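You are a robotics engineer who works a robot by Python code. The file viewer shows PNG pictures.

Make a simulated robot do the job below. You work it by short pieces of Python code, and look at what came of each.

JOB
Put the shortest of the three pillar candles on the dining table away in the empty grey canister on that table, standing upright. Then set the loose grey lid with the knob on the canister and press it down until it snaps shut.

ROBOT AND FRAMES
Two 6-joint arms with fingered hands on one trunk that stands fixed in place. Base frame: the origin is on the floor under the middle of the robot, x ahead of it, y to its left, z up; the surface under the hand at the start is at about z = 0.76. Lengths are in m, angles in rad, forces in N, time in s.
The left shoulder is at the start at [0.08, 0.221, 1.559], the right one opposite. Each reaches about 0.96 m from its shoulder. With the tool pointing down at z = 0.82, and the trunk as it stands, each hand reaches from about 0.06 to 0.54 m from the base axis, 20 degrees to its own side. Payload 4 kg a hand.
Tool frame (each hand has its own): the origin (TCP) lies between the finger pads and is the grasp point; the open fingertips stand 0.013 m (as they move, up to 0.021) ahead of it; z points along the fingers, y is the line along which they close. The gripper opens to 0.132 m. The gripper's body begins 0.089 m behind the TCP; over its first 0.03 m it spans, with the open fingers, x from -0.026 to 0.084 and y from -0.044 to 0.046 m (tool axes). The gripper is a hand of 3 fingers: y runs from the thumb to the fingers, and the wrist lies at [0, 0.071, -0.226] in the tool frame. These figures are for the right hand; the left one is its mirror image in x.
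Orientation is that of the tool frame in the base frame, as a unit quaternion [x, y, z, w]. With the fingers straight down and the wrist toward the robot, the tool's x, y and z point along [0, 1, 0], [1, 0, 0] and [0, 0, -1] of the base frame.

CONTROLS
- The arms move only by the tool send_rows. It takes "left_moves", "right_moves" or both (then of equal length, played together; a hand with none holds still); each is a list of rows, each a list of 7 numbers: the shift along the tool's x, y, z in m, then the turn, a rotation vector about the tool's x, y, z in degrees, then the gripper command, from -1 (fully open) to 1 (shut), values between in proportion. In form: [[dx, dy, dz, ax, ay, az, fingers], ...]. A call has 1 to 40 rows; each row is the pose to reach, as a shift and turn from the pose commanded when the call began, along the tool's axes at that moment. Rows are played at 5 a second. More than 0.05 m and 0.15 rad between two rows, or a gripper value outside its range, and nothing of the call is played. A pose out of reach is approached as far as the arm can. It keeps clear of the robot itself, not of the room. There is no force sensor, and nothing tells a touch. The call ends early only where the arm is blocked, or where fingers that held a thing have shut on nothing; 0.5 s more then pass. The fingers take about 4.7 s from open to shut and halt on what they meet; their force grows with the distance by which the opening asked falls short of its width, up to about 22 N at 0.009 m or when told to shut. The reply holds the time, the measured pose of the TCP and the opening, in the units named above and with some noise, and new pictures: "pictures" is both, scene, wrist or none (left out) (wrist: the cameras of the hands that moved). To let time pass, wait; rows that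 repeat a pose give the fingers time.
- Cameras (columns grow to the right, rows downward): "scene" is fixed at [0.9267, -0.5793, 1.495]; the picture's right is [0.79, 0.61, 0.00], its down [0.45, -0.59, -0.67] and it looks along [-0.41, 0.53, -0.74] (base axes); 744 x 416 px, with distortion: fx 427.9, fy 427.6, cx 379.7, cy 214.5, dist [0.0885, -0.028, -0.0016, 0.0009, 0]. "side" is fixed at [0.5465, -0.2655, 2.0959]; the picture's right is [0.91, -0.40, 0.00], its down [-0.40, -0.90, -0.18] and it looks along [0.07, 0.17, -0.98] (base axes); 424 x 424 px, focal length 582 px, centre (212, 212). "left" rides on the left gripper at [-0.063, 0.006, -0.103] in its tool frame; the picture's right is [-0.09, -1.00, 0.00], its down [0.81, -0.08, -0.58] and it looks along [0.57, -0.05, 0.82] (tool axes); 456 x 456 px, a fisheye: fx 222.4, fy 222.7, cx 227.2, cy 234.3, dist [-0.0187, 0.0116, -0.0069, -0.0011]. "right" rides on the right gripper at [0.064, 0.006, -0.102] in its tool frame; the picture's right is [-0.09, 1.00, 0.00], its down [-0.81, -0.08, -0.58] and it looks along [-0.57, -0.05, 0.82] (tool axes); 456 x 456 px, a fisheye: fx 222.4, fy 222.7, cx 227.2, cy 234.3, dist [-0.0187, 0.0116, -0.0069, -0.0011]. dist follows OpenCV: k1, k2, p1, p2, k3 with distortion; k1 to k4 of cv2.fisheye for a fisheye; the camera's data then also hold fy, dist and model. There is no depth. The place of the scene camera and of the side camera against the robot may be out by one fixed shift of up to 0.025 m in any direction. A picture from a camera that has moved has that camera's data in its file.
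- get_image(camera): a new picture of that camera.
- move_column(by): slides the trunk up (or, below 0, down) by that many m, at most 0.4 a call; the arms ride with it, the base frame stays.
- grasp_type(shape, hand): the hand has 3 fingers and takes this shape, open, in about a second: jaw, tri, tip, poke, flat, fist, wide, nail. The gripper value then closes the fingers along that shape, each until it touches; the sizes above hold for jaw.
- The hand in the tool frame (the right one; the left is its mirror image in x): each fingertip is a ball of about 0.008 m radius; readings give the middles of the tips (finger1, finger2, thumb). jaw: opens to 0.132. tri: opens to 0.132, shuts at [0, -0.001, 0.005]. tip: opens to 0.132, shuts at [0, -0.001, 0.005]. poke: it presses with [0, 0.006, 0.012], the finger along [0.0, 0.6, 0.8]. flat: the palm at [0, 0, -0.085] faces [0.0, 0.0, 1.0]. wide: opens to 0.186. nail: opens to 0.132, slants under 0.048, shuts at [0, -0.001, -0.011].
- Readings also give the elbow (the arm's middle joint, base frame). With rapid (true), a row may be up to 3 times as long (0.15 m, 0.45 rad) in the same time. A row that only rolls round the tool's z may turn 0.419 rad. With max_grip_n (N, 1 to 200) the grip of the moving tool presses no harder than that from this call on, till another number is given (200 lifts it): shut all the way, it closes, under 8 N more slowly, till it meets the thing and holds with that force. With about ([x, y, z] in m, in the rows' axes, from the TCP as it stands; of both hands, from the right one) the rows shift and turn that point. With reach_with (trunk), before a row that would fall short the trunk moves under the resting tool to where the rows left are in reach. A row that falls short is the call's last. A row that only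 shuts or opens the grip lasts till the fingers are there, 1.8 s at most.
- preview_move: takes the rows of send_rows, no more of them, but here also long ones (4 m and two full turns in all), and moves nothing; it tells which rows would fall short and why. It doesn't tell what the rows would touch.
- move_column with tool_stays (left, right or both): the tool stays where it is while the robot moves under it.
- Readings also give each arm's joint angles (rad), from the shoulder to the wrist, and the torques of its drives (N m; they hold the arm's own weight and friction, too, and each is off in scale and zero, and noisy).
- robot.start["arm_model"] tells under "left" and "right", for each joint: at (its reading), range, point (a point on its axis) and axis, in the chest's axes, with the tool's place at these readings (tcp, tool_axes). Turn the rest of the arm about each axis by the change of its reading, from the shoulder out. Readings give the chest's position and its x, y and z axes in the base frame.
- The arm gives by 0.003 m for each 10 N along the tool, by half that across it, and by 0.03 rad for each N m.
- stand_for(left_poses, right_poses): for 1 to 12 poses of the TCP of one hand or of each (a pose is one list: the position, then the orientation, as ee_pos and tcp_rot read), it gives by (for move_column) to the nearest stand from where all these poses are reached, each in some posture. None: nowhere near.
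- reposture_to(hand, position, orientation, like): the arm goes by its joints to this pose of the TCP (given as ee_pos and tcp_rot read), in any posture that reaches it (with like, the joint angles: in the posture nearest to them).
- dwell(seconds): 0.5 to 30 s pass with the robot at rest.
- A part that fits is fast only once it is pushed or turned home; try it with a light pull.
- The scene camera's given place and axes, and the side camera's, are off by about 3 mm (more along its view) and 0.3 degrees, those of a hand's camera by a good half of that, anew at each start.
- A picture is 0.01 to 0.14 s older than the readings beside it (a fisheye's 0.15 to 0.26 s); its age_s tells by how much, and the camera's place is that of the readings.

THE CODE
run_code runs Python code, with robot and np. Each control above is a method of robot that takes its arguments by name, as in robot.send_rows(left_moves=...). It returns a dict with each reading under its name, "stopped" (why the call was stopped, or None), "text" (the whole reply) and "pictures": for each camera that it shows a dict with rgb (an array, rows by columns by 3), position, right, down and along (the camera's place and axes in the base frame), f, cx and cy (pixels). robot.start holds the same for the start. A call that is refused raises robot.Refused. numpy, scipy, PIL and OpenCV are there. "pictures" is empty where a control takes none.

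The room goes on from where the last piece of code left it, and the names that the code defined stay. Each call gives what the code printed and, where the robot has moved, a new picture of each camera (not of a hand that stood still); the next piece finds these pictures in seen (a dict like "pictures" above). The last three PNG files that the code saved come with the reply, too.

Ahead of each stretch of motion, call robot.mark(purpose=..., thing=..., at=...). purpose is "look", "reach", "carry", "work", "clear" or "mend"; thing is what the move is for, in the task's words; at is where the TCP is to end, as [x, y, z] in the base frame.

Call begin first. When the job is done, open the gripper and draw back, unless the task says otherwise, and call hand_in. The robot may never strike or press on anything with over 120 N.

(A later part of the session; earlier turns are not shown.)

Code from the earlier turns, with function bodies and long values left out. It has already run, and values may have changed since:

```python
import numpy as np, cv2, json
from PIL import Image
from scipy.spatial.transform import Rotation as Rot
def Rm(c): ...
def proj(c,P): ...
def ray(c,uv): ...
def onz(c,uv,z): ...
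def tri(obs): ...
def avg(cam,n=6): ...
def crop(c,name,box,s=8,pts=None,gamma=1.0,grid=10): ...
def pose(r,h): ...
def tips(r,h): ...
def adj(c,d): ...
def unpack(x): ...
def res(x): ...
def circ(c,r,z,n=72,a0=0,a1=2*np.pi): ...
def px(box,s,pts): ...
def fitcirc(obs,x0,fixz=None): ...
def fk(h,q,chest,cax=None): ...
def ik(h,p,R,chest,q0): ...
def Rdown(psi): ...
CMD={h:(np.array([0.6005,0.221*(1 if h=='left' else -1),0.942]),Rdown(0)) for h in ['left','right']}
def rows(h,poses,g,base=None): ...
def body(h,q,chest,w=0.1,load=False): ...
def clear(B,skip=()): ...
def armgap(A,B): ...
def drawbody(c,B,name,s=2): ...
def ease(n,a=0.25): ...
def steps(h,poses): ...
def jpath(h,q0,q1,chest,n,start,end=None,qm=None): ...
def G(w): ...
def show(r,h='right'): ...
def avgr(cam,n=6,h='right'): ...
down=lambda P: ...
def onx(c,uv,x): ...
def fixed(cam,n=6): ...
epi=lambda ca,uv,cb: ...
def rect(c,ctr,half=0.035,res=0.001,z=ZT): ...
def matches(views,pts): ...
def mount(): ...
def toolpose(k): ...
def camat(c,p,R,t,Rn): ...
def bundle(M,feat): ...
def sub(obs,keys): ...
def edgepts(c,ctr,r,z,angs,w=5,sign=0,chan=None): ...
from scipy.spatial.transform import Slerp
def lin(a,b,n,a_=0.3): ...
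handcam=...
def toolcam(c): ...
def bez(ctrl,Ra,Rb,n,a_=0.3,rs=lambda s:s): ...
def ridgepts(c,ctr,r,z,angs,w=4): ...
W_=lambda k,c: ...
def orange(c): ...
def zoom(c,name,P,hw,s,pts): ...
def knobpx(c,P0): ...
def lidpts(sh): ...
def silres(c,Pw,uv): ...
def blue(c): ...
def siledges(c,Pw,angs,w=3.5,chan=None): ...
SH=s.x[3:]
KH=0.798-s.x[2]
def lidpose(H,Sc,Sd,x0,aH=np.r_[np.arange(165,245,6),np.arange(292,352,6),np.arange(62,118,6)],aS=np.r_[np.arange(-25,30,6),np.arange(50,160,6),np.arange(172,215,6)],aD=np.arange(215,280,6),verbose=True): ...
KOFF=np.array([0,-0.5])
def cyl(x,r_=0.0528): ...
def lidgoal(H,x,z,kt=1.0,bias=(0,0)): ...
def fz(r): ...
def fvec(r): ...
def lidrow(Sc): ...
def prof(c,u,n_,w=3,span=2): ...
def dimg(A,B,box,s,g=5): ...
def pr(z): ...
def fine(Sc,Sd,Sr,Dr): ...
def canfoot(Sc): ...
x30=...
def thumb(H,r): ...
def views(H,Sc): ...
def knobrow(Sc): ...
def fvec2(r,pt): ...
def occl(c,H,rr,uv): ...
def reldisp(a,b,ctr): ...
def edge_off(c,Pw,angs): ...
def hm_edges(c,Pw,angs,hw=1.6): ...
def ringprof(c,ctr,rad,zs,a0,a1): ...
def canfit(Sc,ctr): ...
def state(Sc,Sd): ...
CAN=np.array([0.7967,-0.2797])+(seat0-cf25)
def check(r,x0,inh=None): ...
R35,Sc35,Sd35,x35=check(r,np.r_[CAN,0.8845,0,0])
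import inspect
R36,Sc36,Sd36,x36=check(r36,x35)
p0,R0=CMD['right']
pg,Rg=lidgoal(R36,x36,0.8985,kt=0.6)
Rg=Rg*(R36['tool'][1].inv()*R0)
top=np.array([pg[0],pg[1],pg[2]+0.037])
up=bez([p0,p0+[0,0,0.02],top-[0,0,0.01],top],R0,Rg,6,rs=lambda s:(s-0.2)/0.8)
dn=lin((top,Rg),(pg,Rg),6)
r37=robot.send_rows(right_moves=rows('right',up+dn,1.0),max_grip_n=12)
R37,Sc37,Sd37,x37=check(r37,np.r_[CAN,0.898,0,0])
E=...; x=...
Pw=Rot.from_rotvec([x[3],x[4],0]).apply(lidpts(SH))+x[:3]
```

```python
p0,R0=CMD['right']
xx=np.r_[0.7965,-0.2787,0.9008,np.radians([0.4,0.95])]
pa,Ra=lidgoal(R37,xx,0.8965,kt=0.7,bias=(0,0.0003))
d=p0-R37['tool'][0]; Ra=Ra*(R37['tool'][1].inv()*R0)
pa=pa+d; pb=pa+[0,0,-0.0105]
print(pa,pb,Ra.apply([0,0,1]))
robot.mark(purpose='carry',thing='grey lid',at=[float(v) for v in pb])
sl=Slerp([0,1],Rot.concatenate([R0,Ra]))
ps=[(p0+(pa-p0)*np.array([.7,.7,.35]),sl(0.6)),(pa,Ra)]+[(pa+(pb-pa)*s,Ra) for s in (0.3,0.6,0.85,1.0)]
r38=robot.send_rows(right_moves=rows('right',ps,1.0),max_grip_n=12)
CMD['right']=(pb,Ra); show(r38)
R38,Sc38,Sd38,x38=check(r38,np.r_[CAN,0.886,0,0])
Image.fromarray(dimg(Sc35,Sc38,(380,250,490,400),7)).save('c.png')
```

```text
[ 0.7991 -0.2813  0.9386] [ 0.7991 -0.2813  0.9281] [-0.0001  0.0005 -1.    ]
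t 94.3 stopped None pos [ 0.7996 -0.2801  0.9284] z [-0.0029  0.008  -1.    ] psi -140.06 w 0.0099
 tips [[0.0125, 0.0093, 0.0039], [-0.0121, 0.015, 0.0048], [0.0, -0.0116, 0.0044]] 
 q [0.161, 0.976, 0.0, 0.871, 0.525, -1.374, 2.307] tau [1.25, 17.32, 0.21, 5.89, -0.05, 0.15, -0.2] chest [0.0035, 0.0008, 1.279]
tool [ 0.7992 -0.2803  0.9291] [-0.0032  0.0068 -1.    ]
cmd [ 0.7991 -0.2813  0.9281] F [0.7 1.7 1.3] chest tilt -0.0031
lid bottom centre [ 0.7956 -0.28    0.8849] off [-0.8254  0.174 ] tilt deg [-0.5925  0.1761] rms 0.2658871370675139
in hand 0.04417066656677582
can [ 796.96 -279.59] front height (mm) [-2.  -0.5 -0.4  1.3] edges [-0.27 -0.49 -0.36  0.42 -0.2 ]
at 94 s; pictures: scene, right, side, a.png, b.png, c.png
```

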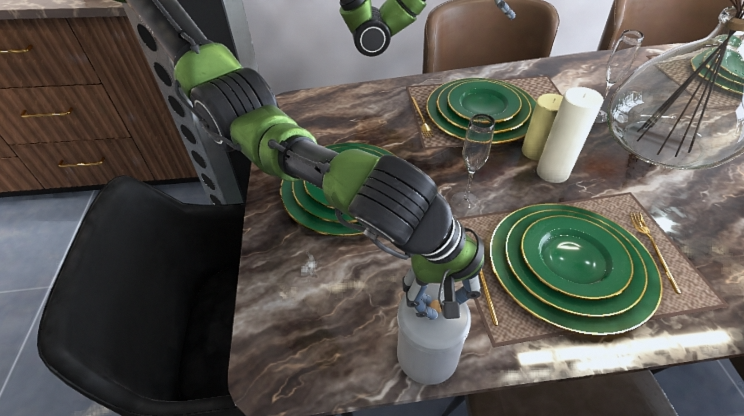

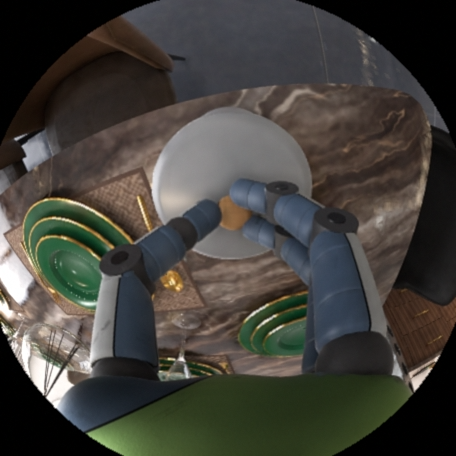

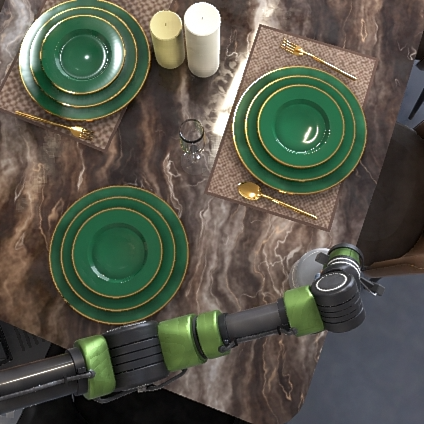

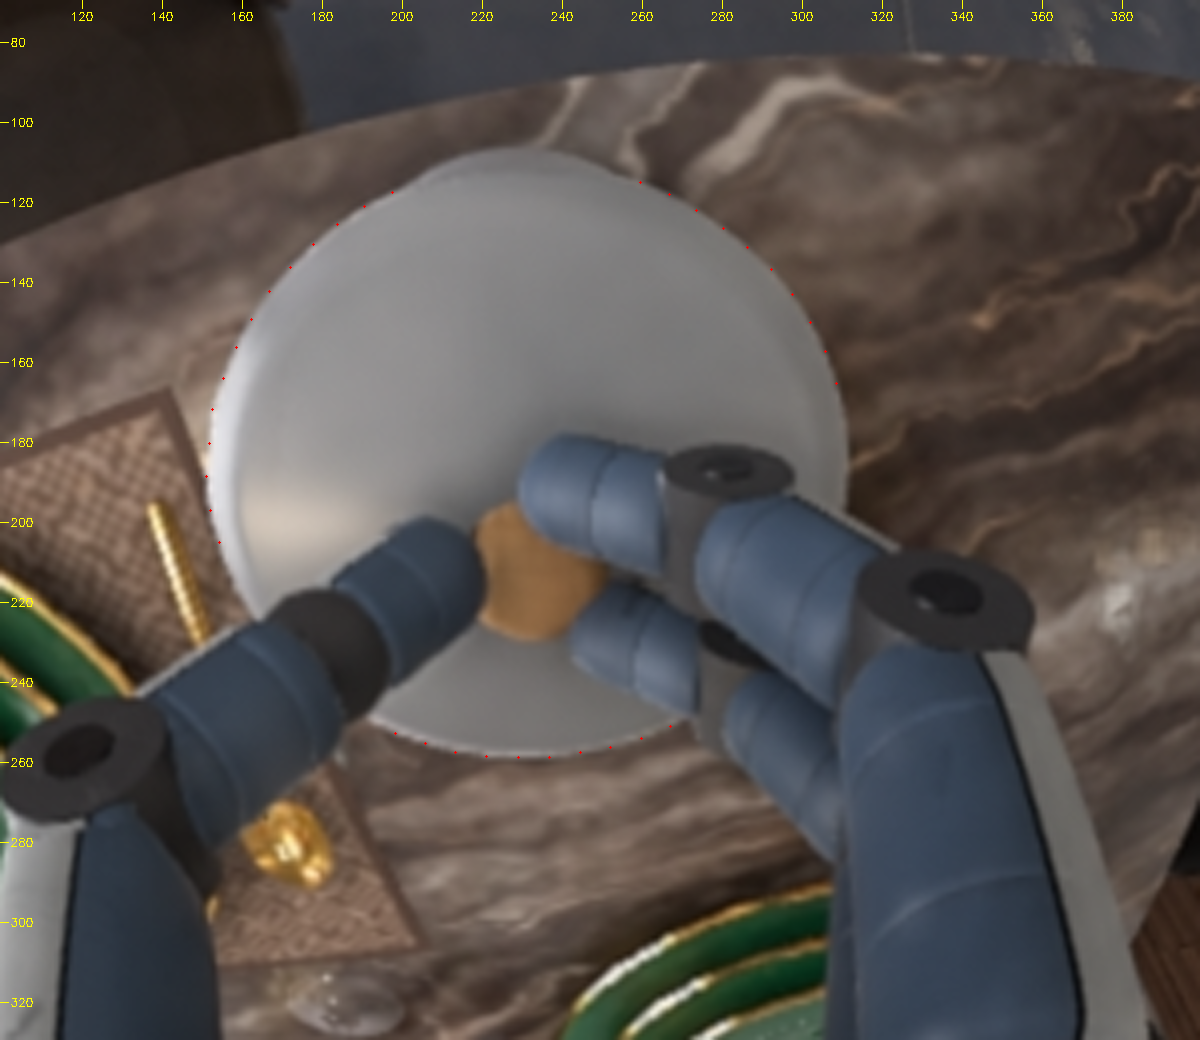

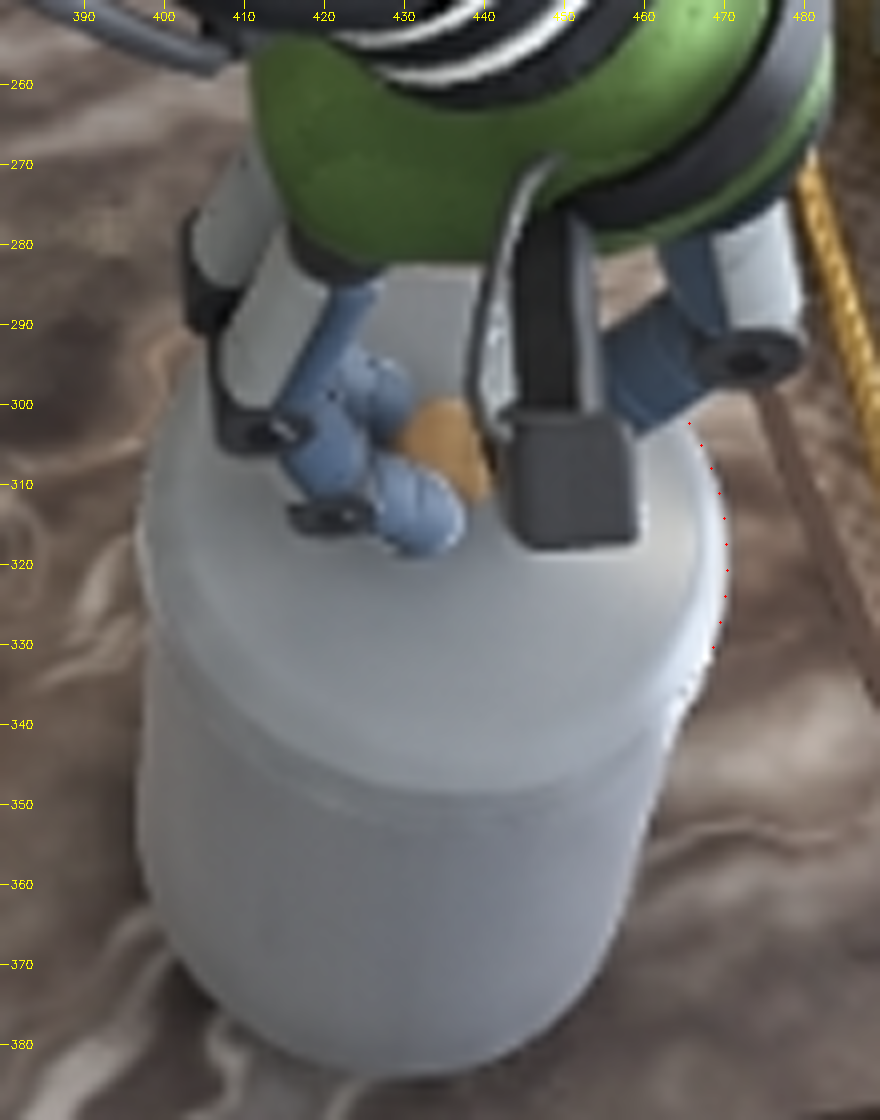

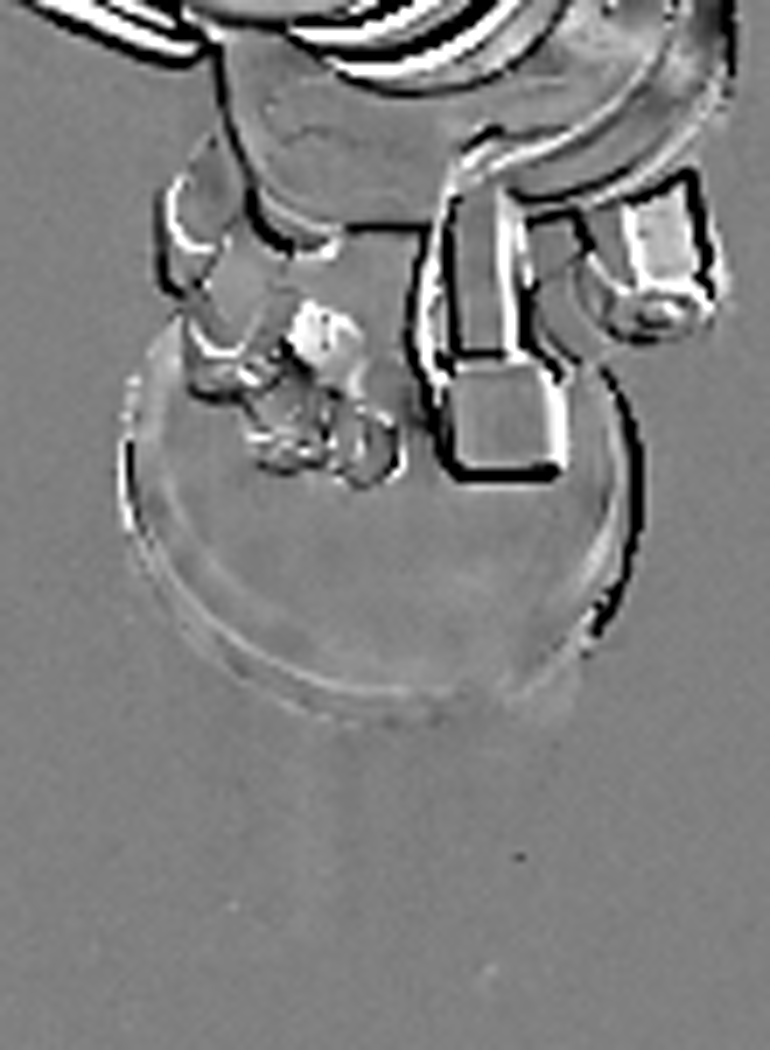

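```python
p0,R0=CMD['right']
pc=p0+np.array([0.0007,0.0012,-0.0012])          # centred, just touching
sl_=np.array([-0.08,-0.03,-1.0])
pp=pc+0.012*sl_
robot.mark(purpose='work',thing='grey lid',at=[float(pc[0]),float(pc[1]),float(pc[2])])
ps=[(pc,R0)]+[(pc+0.012*s*sl_,R0) for s in (0.15,0.35,0.6,0.85,1.0)]
r39=robot.send_rows(right_moves=rows('right',ps,1.0),max_grip_n=12)
CMD['right']=(pp,R0); show(r39)
R39,Sc39,Sd39,x39=check(r39,np.r_[CAN,0.883,0,0])
Image.fromarray(np.hstack([dimg(Sc35,Sc39,(380,250,490,400),6),dimg(Sc38,Sc39,(380,250,490,400),6)])).save('c.png')
```

```text
t 95.7 stopped None pos [ 0.7995 -0.2803  0.9256] z [ 0.0025  0.0054 -1.    ] psi -139.95 w 0.0107
 tips [[0.0125, 0.0093, 0.0039], [-0.012, 0.0156, 0.0042], [0.0, -0.0116, 0.0044]] 
 q [0.161, 0.977, 0.0, 0.853, 0.527, -1.356, 2.297] tau [1.34, 9.49, 0.49, 0.37, -1.08, -0.45, -0.26] chest [0.0009, 0.0018, 1.2784]
tool [ 0.7993 -0.2796  0.9263] [ 0.0039  0.0045 -1.    ]
cmd [ 0.7988 -0.2804  0.9149] F [ 0.6  2.5 14.4] chest tilt -0.001
lid bottom centre [ 0.7959 -0.2798  0.8833] off [-0.5818  0.3957] tilt deg [-1.3843  0.0836] rms 0.26674954874165824
in hand 0.04300346326681748
can [ 796.96 -279.62] front height (mm) [-0.8 -0.5 -0.9  0.3] edges [-0.24 -0.22 -0.1   0.08  0.08]
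at 96 s; pictures: scene, side, a.png, b.png, c.png
```

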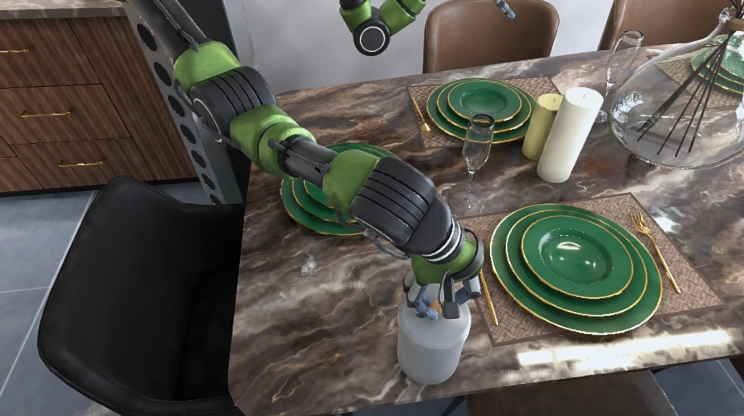

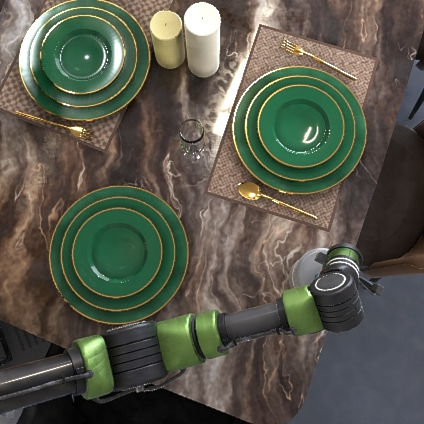

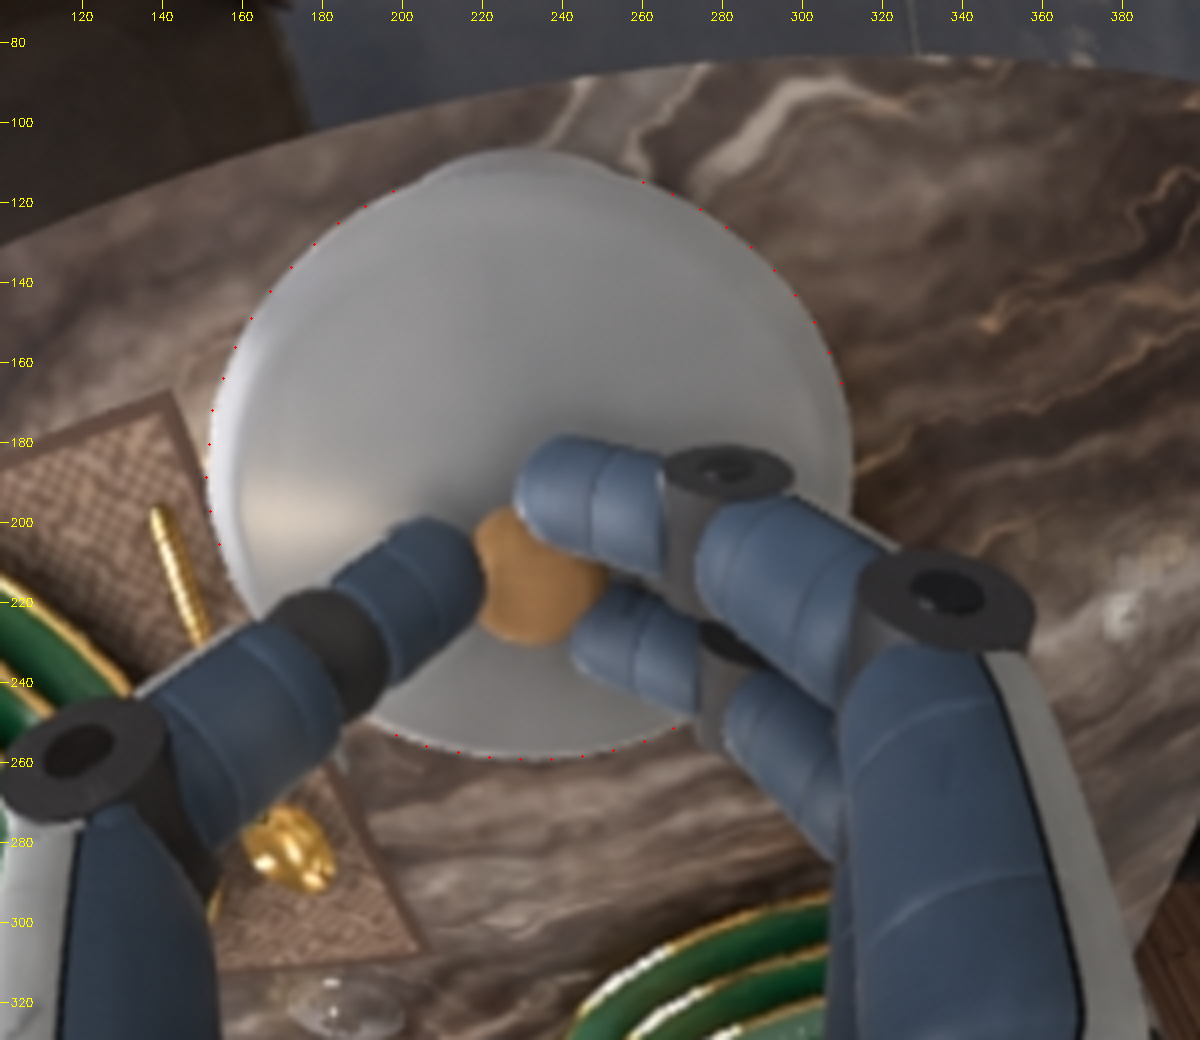

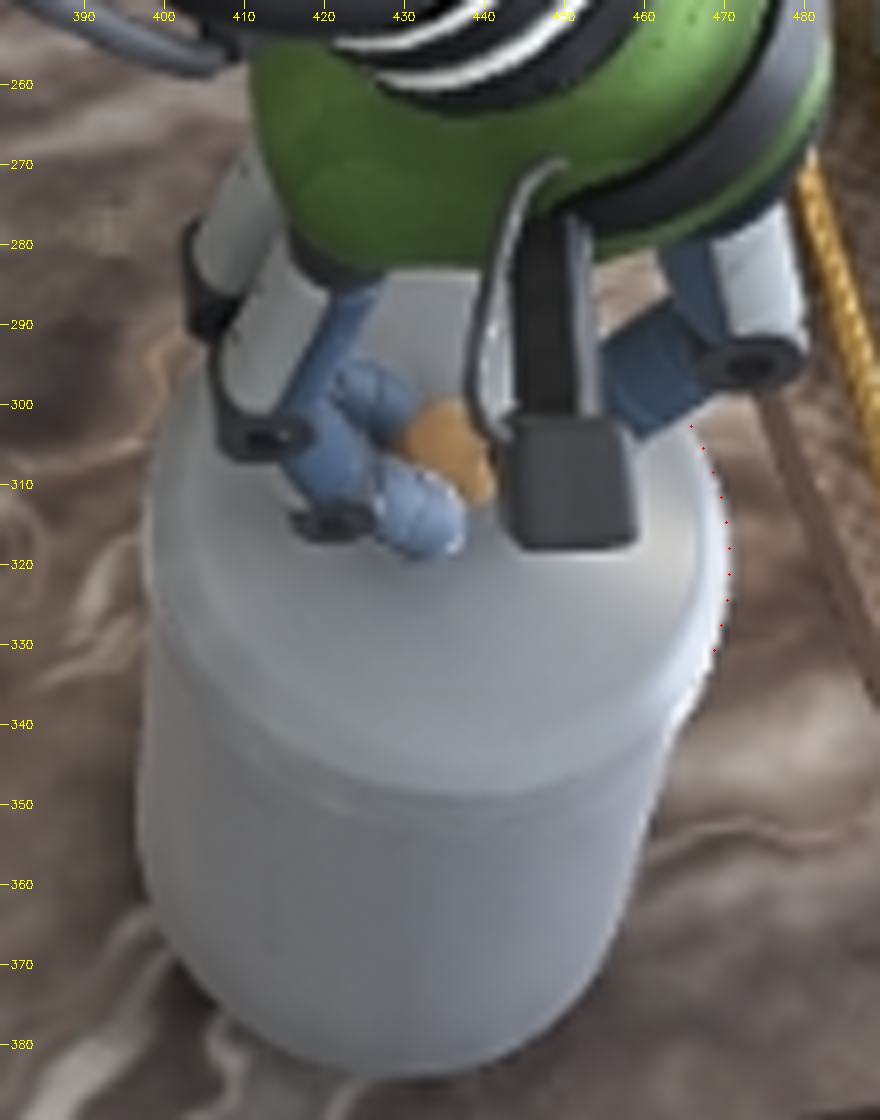

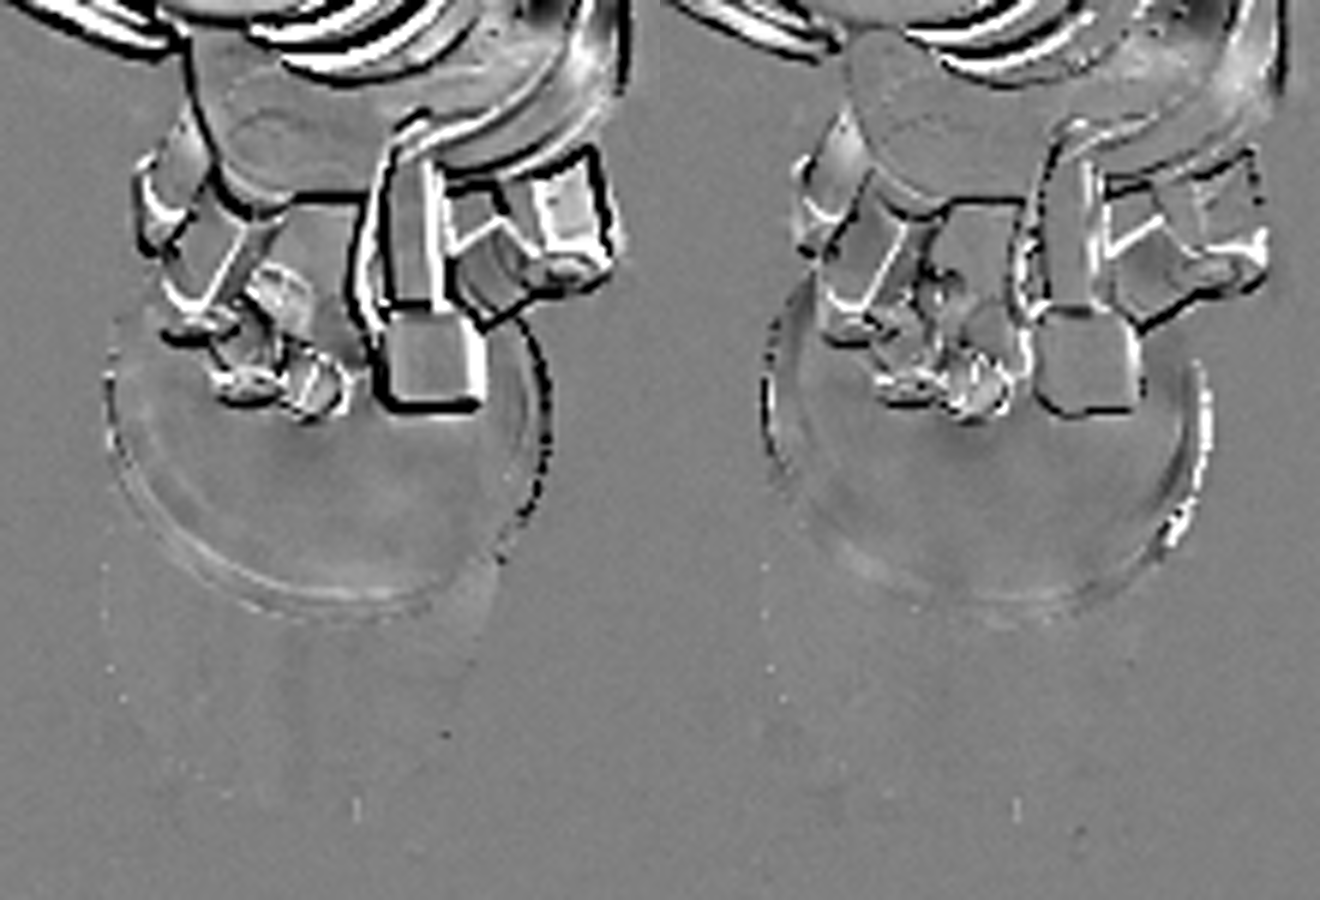

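```python
gl=globals()
for i in range(13,40):
    r=gl.get(f'r{i}')
    if r is None: continue
    x=gl.get(f'x{i}'); S1=gl.get(f'Sc{i}'); S2=gl.get(f'Sd{i}')
    print(i,'t',r['time_s'],'pos',np.round(r['right_ee_pos'],4),'w',r['right_grip_width'],'F',fvec(r).round(1),'tilt',r['chest axes'][0][2],'lid',None if x is None else np.round(x[:3],4),r['right_shape'],r['stopped'], 'Sc' if S1 is not None else '')
```

```text
13 t 43.0 pos [ 0.7947 -0.2773  0.9558] w 0.0144 F [ 0.1  0.4 -0.4] tilt -0.0032 lid [ 0.7899 -0.2794  0.9169] jaw None Sc
14 t 44.4 pos [ 0.792  -0.2796  0.938 ] w 0.0144 F [-0.2 -0.1  0. ] tilt -0.0032 lid [ 0.7889 -0.2802  0.8991] jaw None Sc
15 t 46.1 pos [ 0.7933 -0.2793  0.926 ] w 0.0144 F [-0.  -0.2  0.3] tilt -0.0031 lid [ 0.7903 -0.2803  0.8872] jaw None Sc
16 t 47.9 pos [ 0.7912 -0.279   0.9194] w 0.015 F [-3.4 -1.1 15.1] tilt -0.0005 lid [ 0.7892 -0.2797  0.8819] jaw None Sc
17 t 48.9 pos [ 0.7928 -0.2773  0.9204] w 0.016 F [-6.4 -0.3 26.9] tilt 0.0019 lid [ 0.79   -0.2799  0.883 ] jaw None Sc
18 t 50.8 pos [ 0.7941 -0.2798  0.9304] w 0.0149 F [ 0.7 -0.  -0.3] tilt -0.0032 lid [ 0.7903 -0.2804  0.8926] jaw None Sc
19 t 54.0 pos [ 0.7907 -0.2789  0.9188] w 0.0198 F [-1.2  1.3 39.1] tilt 0.0031 lid [ 0.7888 -0.2798  0.8828] jaw None Sc
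20 t 55.4 pos [ 0.7944 -0.2789  0.9207] w 0.0178 F [-1.6  0.5  3.1] tilt -0.0023 lid [ 0.7903 -0.2795  0.8834] jaw None Sc
21 t 56.4 pos [ 0.7934 -0.2803  0.9232] w 0.017 F [ 0.5  0.3 -0.7] tilt -0.003 lid [ 0.7905 -0.2808  0.8863] jaw None Sc
22 t 59.8 pos [ 0.7926 -0.2774  0.9281] w 0.0168 F [-0.4 -0.7  0.1] tilt -0.0031 lid [ 0.7897 -0.279   0.8912] jaw None Sc
23 t 60.6 pos [ 0.7924 -0.2783  0.9215] w 0.0168 F [-0.2 -0.4  1.6] tilt -0.0031 lid [ 0.7902 -0.2795  0.8843] jaw None Sc
24 t 61.2 pos [ 0.7926 -0.2786  0.9204] w 0.017 F [-0.1 -1.6  5.3] tilt -0.0024 lid [ 0.7901 -0.2805  0.8831] jaw None Sc
25 t 62.4 pos [ 0.7923 -0.2786  0.9199] w 0.0176 F [-0.9 -1.1 23.7] tilt 0.0008 lid [ 0.7895 -0.2797  0.8831] jaw None Sc
26 t 68.2 pos [ 0.7962 -0.2792  0.9189] w 0.0194 F [-4.3  1.4 15. ] tilt -0.0012 lid [ 0.7935 -0.2802  0.8829] jaw stopped in row 3 (right hand): the arm was blocked; the commanded pose is now the measured one Sc
27 t 69.5 pos [ 0.7972 -0.2804  0.9259] w 0.0171 F [ 0.3  0.1 -0.2] tilt -0.003 lid [ 0.7947 -0.2809  0.8883] jaw None Sc
28 t 72.6 pos [ 0.796  -0.2813  0.9345] w 0.0171 F [-0.3 -0.2  0.4] tilt -0.0031 lid [ 0.7941 -0.2827  0.8972] jaw None Sc
29 t 74.2 pos [ 0.7995 -0.2811  0.9218] w 0.0171 F [-1.  -0.4 -0.1] tilt -0.003 lid [ 0.7962 -0.2821  0.8845] jaw None Sc
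30 t 75.9 pos [ 0.7995 -0.2796  0.9252] w 0.0389 F [0.4 0.7 2.9] tilt -0.0027 lid [ 0.7949 -0.2815  0.8843] jaw None Sc
31 t 78.0 pos [ 0.7726 -0.2981  0.9463] w 0.0358 F [0.1 0.1 0.7] tilt -0.003 lid None jaw None Sc
32 t 79.7 pos [ 0.7731 -0.2947  0.9381] w 0.0365 F [ 0.1  3.  18.3] tilt -0.0003 lid None jaw None Sc
33 t 81.6 pos [ 0.7736 -0.2945  0.9376] w 0.0353 F [-3.   3.3 37.6] tilt 0.003 lid None jaw None Sc
34 t 84.6 pos [ 0.7941 -0.2782  0.929 ] w 0.0352 F [0.  0.1 0.7] tilt -0.0031 lid [ 0.7962 -0.2793  0.8829] jaw None Sc
35 t 87.7 pos [ 0.8003 -0.2791  0.9289] w 0.0114 F [ 1.3 -0.9 -1. ] tilt -0.0032 lid [ 0.796  -0.2799  0.8847] jaw None Sc
36 t 89.6 pos [ 0.7993 -0.2791  0.9369] w 0.0109 F [ 0.4 -0.  -0.2] tilt -0.0032 lid [ 0.7967 -0.2792  0.8929] jaw None Sc
37 t 92.5 pos [ 0.8013 -0.2796  0.9457] w 0.011 F [ 0.2 -0.2 -0.3] tilt -0.0032 lid [ 0.7964 -0.2787  0.9011] jaw None Sc
38 t 94.3 pos [ 0.7996 -0.2801  0.9284] w 0.0099 F [0.7 1.7 1.3] tilt -0.0031 lid [ 0.7956 -0.28    0.8849] jaw None Sc
39 t 95.7 pos [ 0.7995 -0.2803  0.9256] w 0.0107 F [ 0.6  2.5 14.4] tilt -0.001 lid [ 0.7959 -0.2798  0.8833] jaw None Sc
at 96 s; pictures: none, as the robot has not moved
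```

```python
CANsave=CAN.copy()
for i in [15,16,17,19,20,21,23,24,25,26,29,30,31,32,33,34,35,38,39]:
    x=gl.get(f'x{i}',x30)
    try:
        c0=x[:2]+[0.0005,0.0005]
        for k in range(3): c0=canfit(gl[f'Sc{i}'],c0)
        CAN=c0
        print(i,'F',fvec(gl[f'r{i}']).round(1),end=' '); state(gl[f'Sc{i}'],gl[f'Sd{i}'])
    except Exception as e: print(i,e)
CAN=CANsave
import linecache
src=[(k,''.join(v[2])) for k,v in linecache.cache.items() if len(v)==4 and ('r29=' in ''.join(v[2]) or 'r30=' in ''.join(v[2])) and 'linecache' not in ''.join(v[2])]
for k,s in src: print(k); print(s)
```

```text
15 F [-0.  -0.2  0.3] can [ 789.62 -279.62] front height (mm) [5.7 3.9 2.7 2.5] edges [0.72 0.58 0.42 0.1  0.24]
16 F [-3.4 -1.1 15.1] can [ 789.71 -279.61] front height (mm) [ 0.2 -0.1 -0.5  0.4] edges [-0.1  -0.16  0.11  0.46 -0.03]
17 F [-6.4 -0.3 26.9] can [ 789.8  -279.55] front height (mm) [ 0.5 -0.2 -0.5 -0.3] edges [-0.11 -0.13  0.09  0.43  0.  ]
19 F [-1.2  1.3 39.1] can [ 789.82 -279.5 ] front height (mm) [-0.2  0.   0.   0.4] edges [-0.1  -0.13  0.13  0.47  0.  ]
20 F [-1.6  0.5  3.1] can [ 789.87 -279.44] front height (mm) [-0.4 -0.4 -0.6 -0.2] edges [-0.12 -0.19  0.08  0.47 -0.06]
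21 F [ 0.5  0.3 -0.7] can [ 789.87 -279.45] front height (mm) [2.7 1.9 1.6 2.3] edges [0.53 0.28 0.29 0.36 0.01]
23 F [-0.2 -0.4  1.6] can [ 789.87 -279.45] front height (mm) [3.1 2.1 1.4 1.3] edges [0.5  0.26 0.4  0.17 0.19]
24 F [-0.1 -1.6  5.3] can [ 789.89 -279.42] front height (mm) [ 0.1 -0.1  0.   0.2] edges [-0.13 -0.15  0.07  0.45 -0.02]
25 F [-0.9 -1.1 23.7] can [ 789.88 -279.33] front height (mm) [0. 0. 0. 0.] edges [-0.09 -0.14  0.12  0.45 -0.03]
26 F [-4.3  1.4 15. ] can [ 794.54 -280.17] front height (mm) [ 0.4 -0.4 -1.4 -0.4] edges [-0.14 -0.04  0.11  0.24 -0.03]
29 F [-1.  -0.4 -0.1] can [ 795.   -280.81] front height (mm) [ 3.1  1.5  0.2 -0.8] edges [0.39 0.47 0.43 0.09 0.2 ]
30 F [0.4 0.7 2.9] can [ 795.08 -280.83] front height (mm) [-1.7 -0.7 -0.4  0.2] edges [-0.26 -0.31 -0.22  0.09 -0.04]
31 F [0.1 0.1 0.7] can [ 795.18 -280.79] front height (mm) [2.3 1.2 0.1 0.5] edges [0.2  0.12 0.1  0.26 0.02]
32 F [ 0.1  3.  18.3] can [ 795.2 -280.8] front height (mm) [2.4 1.3 0.1 0.1] edges [0.23 0.12 0.1  0.3  0.03]
33 F [-3.   3.3 37.6] can [ 795.34 -280.78] front height (mm) [ 2.4  1.3  0.1 -0.4] edges [0.18 0.19 0.14 0.21 0.05]
34 F [0.  0.1 0.7] can [ 796.98 -279.59] front height (mm) [1.3 1.  0.1 0.7] edges [ 0.18  0.05  0.13 -0.02  0.12]
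35 F [ 1.3 -0.9 -1. ] can [ 796.97 -279.56] front height (mm) [1.5 1.1 0.2 0.5] edges [ 0.19  0.05  0.14 -0.05  0.06]
38 F [0.7 1.7 1.3] can [ 796.96 -279.58] front height (mm) [-2.  -0.5 -0.4  1.3] edges [-0.27 -0.5  -0.36  0.41 -0.21]
39 F [ 0.6  2.5 14.4] can [ 796.96 -279.61] front height (mm) [-0.9 -0.5 -0.9  0.3] edges [-0.25 -0.22 -0.11  0.08  0.07]
code52

CMD['right']=R28['tool']; p0,Rp=CMD['right']
robot.mark(purpose='carry',thing='grey lid with the knob',at=[0.797,-0.2805,0.923])
P=[(p0+[0.0005*a,0.0014*a,-d],Rp) for a,d in [(0.8,0.0007),(1,0.0025),(1,0.005),(1,0.008),(1,0.0105),(1,0.0118)]]
r=robot.send_rows(right_moves=rows('right',P,1)); CMD['right']=P[-1]; r29=r
R29,Sc29,Sd29,x29=check(r,x28); print(fvec(r),r['chest axes'][0])
if x29[2]<0.888:
    r=robot.send_rows(right_moves=[[0,0,0,0,0,0,G(0.036)]]); show(r); r30=r
    R30,Sc30,Sd30,x30=check(r,x29); print(fvec(r),r['chest axes'][0],fine(Sc30,Sd30,Sc29,Sd29))
at 96 s; pictures: none, as the robot has not moved
```

```python
def feats(Sc,Sd,cf):
    L=lidpts(SH)+np.r_[cf,0.883]; out=[]
    for cam,a0,a1 in [(0,-38,-25),(0,-25,-12),(0,-12,2),(0,2,15),(0,15,28),(0,160,173),(0,173,186),(0,186,200),(1,225,245),(1,245,262),(1,262,278)]:
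        c_=[Sc,Sd][cam]; e=hm_edges(c_,L,np.arange(a0,a1,0.5)); w=np.minimum(e[:,3],80)**2*(np.abs(e[:,2])<1.4); w/=w.sum()
        b=silres(c_,L,e[:,:2]); J=[-(w*(silres(c_,L+np.eye(3)[k]*0.001,e[:,:2])-b)).sum() for k in range(3)]
        out.append([(w*b).sum(),(w*e[:,2]).sum(),*J,(w*e[:,3]).sum()])
    return np.array(out)
FT={}
for i in [16,17,19,20,21,23,24,25,26,29,30,31,32,33,34,35,38,39]:
    x=gl.get(f'x{i}',x30); c0=x[:2]+[0.0005,0.0005]
    for k in range(3): c0=canfit(gl[f'Sc{i}'],c0)
    FT[i]=feats(gl[f'Sc{i}'],gl[f'Sd{i}'],c0); print(i,FT[i][:,0].round(2))
print(FT[39].round(2))
```

```text
16 [-0.54 -0.1  -0.19 -0.05  0.14  0.53  0.45  0.4   0.11  0.05 -0.19]
17 [-0.05 -0.12 -0.17 -0.02  0.1   0.56  0.41  0.24  0.1   0.09 -0.16]
19 [ 0.06 -0.12 -0.18  0.    0.15  0.51  0.46  0.18  0.09  0.08 -0.12]
20 [ 0.03 -0.14 -0.22 -0.07  0.11  0.52  0.47  0.31  0.08 -0.   -0.18]
21 [ 0.79  0.5   0.28  0.22  0.32  0.4   0.36  0.27 -0.02  0.04 -0.06]
23 [0.56 0.47 0.24 0.28 0.41 0.36 0.15 0.19 0.04 0.3  0.05]
24 [ 0.01 -0.11 -0.19 -0.07  0.1   0.5   0.44  0.22  0.08  0.04 -0.15]
25 [ 0.19 -0.1  -0.18 -0.06  0.16  0.48  0.45  0.16  0.09 -0.02 -0.14]
26 [ 1.07 -0.16 -0.07  0.1   0.09  0.04  0.36  0.1   0.11 -0.05 -0.31]
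29 [ 0.53  0.43  0.47  0.46  0.41 -0.06  0.21 -0.02  0.33  0.11 -0.02]
30 [-0.16 -0.31 -0.24 -0.34 -0.22  0.04  0.12  0.25  0.24 -0.16 -0.27]
31 [ 0.29  0.16  0.11  0.11  0.12 -0.04  0.46  0.51  0.21  0.02 -0.22]
32 [ 0.29  0.19  0.1   0.11  0.12 -0.01  0.53  0.62  0.22  0.02 -0.22]
33 [ 0.36  0.11  0.18  0.2   0.12 -0.14  0.41  0.56  0.21  0.04 -0.15]
34 [ 0.13  0.19  0.04  0.08  0.13 -0.16  0.06  0.08  0.28  0.05 -0.15]
35 [ 0.31  0.17  0.03  0.07  0.14 -0.19  0.01  0.09  0.2  -0.01 -0.17]
38 [-0.09 -0.29 -0.53 -0.43 -0.39  0.25  0.52  0.58  0.1  -0.37 -0.31]
39 [-0.02 -0.25 -0.28 -0.11 -0.11 -0.03  0.13  0.17  0.21 -0.07 -0.13]
[[ -0.02  -0.02   0.3    0.51   0.25  38.41]
 [ -0.25  -0.25   0.39   0.47   0.22 133.42]
 [ -0.28  -0.28   0.53   0.38   0.14 208.78]
 [ -0.11  -0.11   0.64   0.25   0.05 240.38]
 [ -0.11  -0.11   0.68   0.16  -0.   246.29]
 [ -0.03  -0.03  -0.44  -0.48  -0.09  61.68]
 [  0.13   0.13  -0.51  -0.4   -0.03  66.99]
 [  0.17   0.17  -0.57  -0.31   0.03  57.03]
 [  0.21   0.21  -0.08   0.48   0.01  98.17]
 [ -0.07  -0.07   0.06   0.48   0.03 114.8 ]
 [ -0.13  -0.13   0.19   0.44   0.06 127.52]]
at 96 s; pictures: none, as the robot has not moved
```

```python
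rr=[robot.get_image(camera='side') for _ in range(12)]
print(rr[0].keys()); print(rr[0]['text'][:600])
if 'right_joint torques' in rr[0]:
    T=np.array([r_['right_joint torques'] for r_ in rr]); print(T.mean(0),T.std(0)); print([r_['time_s'] for r_ in rr])
for i in [13,14,15,18,20,21,22,23,24,27,28,29,30,31,34,35,36,37,38,39]:
    r=gl[f'r{i}']; print(i,r['right_joint torques'],r['chest position'],r['chest axes'][0][1:],r['chest axes'][1][2],fvec(r).round(1))
```

```text
dict_keys(['stopped', 'text', 'taken', 'pictures'])
taken
13 [0.84, 17.42, 0.58, 6.86, 0.52, 0.34, -0.1] [0.0049, -0.0007, 1.2785] [0.0, -0.0032] -0.0005 [ 0.1  0.4 -0.4]
14 [0.28, 17.01, 0.29, 6.91, 0.58, 0.36, -0.13] [0.0049, -0.0008, 1.2785] [0.0, -0.0032] -0.0005 [-0.2 -0.1  0. ]
15 [0.32, 17.66, 0.23, 6.34, 0.6, 0.31, -0.1] [0.0048, -0.0008, 1.2785] [0.0, -0.0031] -0.0005 [-0.  -0.2  0.3]
18 [0.23, 17.54, 0.75, 6.75, 0.46, 0.21, 0.04] [0.0048, 0.0006, 1.2784] [0.0, -0.0032] -0.0005 [ 0.7 -0.  -0.3]
20 [0.57, 15.93, 0.31, 5.75, 0.29, 0.52, -0.26] [0.0032, 0.0008, 1.2793] [0.0, -0.0023] -0.0007 [-1.6  0.5  3.1]
21 [0.46, 17.79, 0.59, 7.03, 0.44, 0.29, -0.04] [0.0036, 0.0022, 1.2783] [0.0, -0.003] -0.0005 [ 0.5  0.3 -0.7]
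22 [0.39, 17.86, 0.26, 6.31, 0.85, 0.41, -0.09] [0.0037, 0.002, 1.2784] [-0.0001, -0.0031] -0.0004 [-0.4 -0.7  0.1]
23 [0.41, 16.1, 0.21, 6.07, 0.64, 0.28, -0.11] [0.0037, 0.002, 1.2784] [0.0, -0.0031] -0.0004 [-0.2 -0.4  1.6]
24 [-0.8, 14.29, 0.31, 4.34, 0.58, 0.05, 0.08] [0.0037, 0.0002, 1.2773] [-0.0002, -0.0024] -0.0004 [-0.1 -1.6  5.3]
27 [0.22, 16.96, 0.28, 7.06, 0.45, 0.28, -0.06] [0.0051, -0.0009, 1.2778] [0.0, -0.003] -0.0005 [ 0.3  0.1 -0.2]
28 [0.08, 17.57, 0.19, 6.53, 0.54, 0.37, -0.13] [0.0053, -0.001, 1.2779] [0.0, -0.0031] -0.0005 [-0.3 -0.2  0.4]
29 [0.12, 18.08, 0.69, 6.75, 0.68, 0.54, -0.17] [0.0051, -0.001, 1.2779] [-0.0001, -0.003] -0.0004 [-1.  -0.4 -0.1]
30 [0.84, 15.93, 0.56, 5.28, 0.14, 0.13, -0.05] [0.0048, -0.0007, 1.2779] [0.0, -0.0027] -0.0007 [0.4 0.7 2.9]
31 [0.71, 16.37, 0.58, 6.57, 0.56, 0.27, -0.16] [0.0052, -0.001, 1.2779] [0.0, -0.003] -0.0005 [0.1 0.1 0.7]
34 [0.31, 17.2, 0.62, 6.4, 0.44, 0.3, -0.09] [0.0034, 0.0006, 1.279] [0.0, -0.0031] -0.0005 [0.  0.1 0.7]
35 [-0.24, 17.74, 0.25, 6.83, 0.72, 0.11, 0.2] [0.0036, 0.0004, 1.2789] [0.0, -0.0032] -0.0004 [ 1.3 -0.9 -1. ]
36 [0.41, 17.62, 0.23, 6.64, 0.53, 0.26, -0.03] [0.0036, 0.0005, 1.279] [0.0, -0.0032] -0.0005 [ 0.4 -0.  -0.2]
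37 [0.04, 17.47, 0.41, 6.98, 0.52, 0.31, -0.06] [0.0036, 0.0005, 1.279] [0.0, -0.0032] -0.0005 [ 0.2 -0.2 -0.3]
38 [1.25, 17.32, 0.21, 5.89, -0.05, 0.15, -0.2] [0.0035, 0.0008, 1.279] [0.0001, -0.0031] -0.0007 [0.7 1.7 1.3]
39 [1.34, 9.49, 0.49, 0.37, -1.08, -0.45, -0.26] [0.0009, 0.0018, 1.2784] [0.0001, -0.001] -0.0015 [ 0.6  2.5 14.4]
at 96 s; pictures: none, as the robot has not moved
```

```python
def rel(Sc,Sd,ref=35):
    f=feats(Sc,Sd,canfit(Sc,CAN)); d=f[:,0]-FT[ref][:,0]; w=np.array([0.3,1,1,1,1,0.5,0.5,0.5,1,1,1])
    s=np.linalg.lstsq(f[:,2:5]*w[:,None],d*w,rcond=None)[0]; print('feats',f[:,0].round(2),'lid vs',ref,'(mm)',s.round(2)); return s
rel(Sc39,Sd39); rel(Sc38,Sd38)
p0,R0=CMD['right']
pt=np.array([0.7996,-0.2792,0.9229])
robot.mark(purpose='work',thing='grey lid',at=[0.7995,-0.2797,0.927])
r40=robot.send_rows(right_moves=rows('right',[(p0+(pt-p0)*s,R0) for s in (0.3,0.65,0.9,1.0)],1.0),max_grip_n=12)
CMD['right']=(pt,R0); show(r40)
R40,Sc40,Sd40,x40=check(r40,np.r_[CAN,0.883,0,0]); rel(Sc40,Sd40)
Image.fromarray(np.hstack([dimg(Sc35,Sc40,(380,250,490,400),6),dimg(Sc39,Sc40,(380,250,490,400),6)])).save('c.png')
```

```text
feats [-0.01 -0.24 -0.27 -0.11 -0.11 -0.03  0.13  0.17  0.21 -0.06 -0.13] lid vs 35 (mm) [-0.29  0.11 -1.35]
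feats [-0.09 -0.29 -0.52 -0.42 -0.38  0.24  0.54  0.58  0.1  -0.37 -0.31] lid vs 35 (mm) [-0.66 -0.37 -0.08]
t 96.6 stopped None pos [ 0.7996 -0.2802  0.926 ] z [-0.0046  0.0044 -1.    ] psi -140.05 w 0.011
 tips [[0.0125, 0.0093, 0.0039], [-0.012, 0.0156, 0.0042], [-0.0008, -0.0117, 0.0032]] 
 q [0.159, 0.979, 0.0, 0.857, 0.524, -1.363, 2.304] tau [-0.19, 13.79, 0.26, 4.09, 0.0, -0.11, 0.09] chest [0.0016, 0.0012, 1.2791]
tool [ 0.7998 -0.2796  0.9265] [-0.0031  0.0046 -1.    ]
cmd [ 0.7996 -0.2792  0.9229] F [ 0.8 -0.   6. ] chest tilt -0.0021
lid bottom centre [ 0.7962 -0.2799  0.8834] off [-0.3053  0.3605] tilt deg [-1.2039  0.387 ] rms 0.22729198476174634
in hand 0.04305867248004447
can [ 796.96 -279.6 ] front height (mm) [-0.6 -0.4 -0.8  0.2] edges [-0.23 -0.22 -0.12  0.07  0.06]
feats [-0.05 -0.23 -0.25 -0.14 -0.12 -0.03  0.12  0.19  0.21 -0.09 -0.13] lid vs 35 (mm) [-0.31  0.08 -1.21]
at 97 s; pictures: scene, side, a.png, b.png, c.png
```

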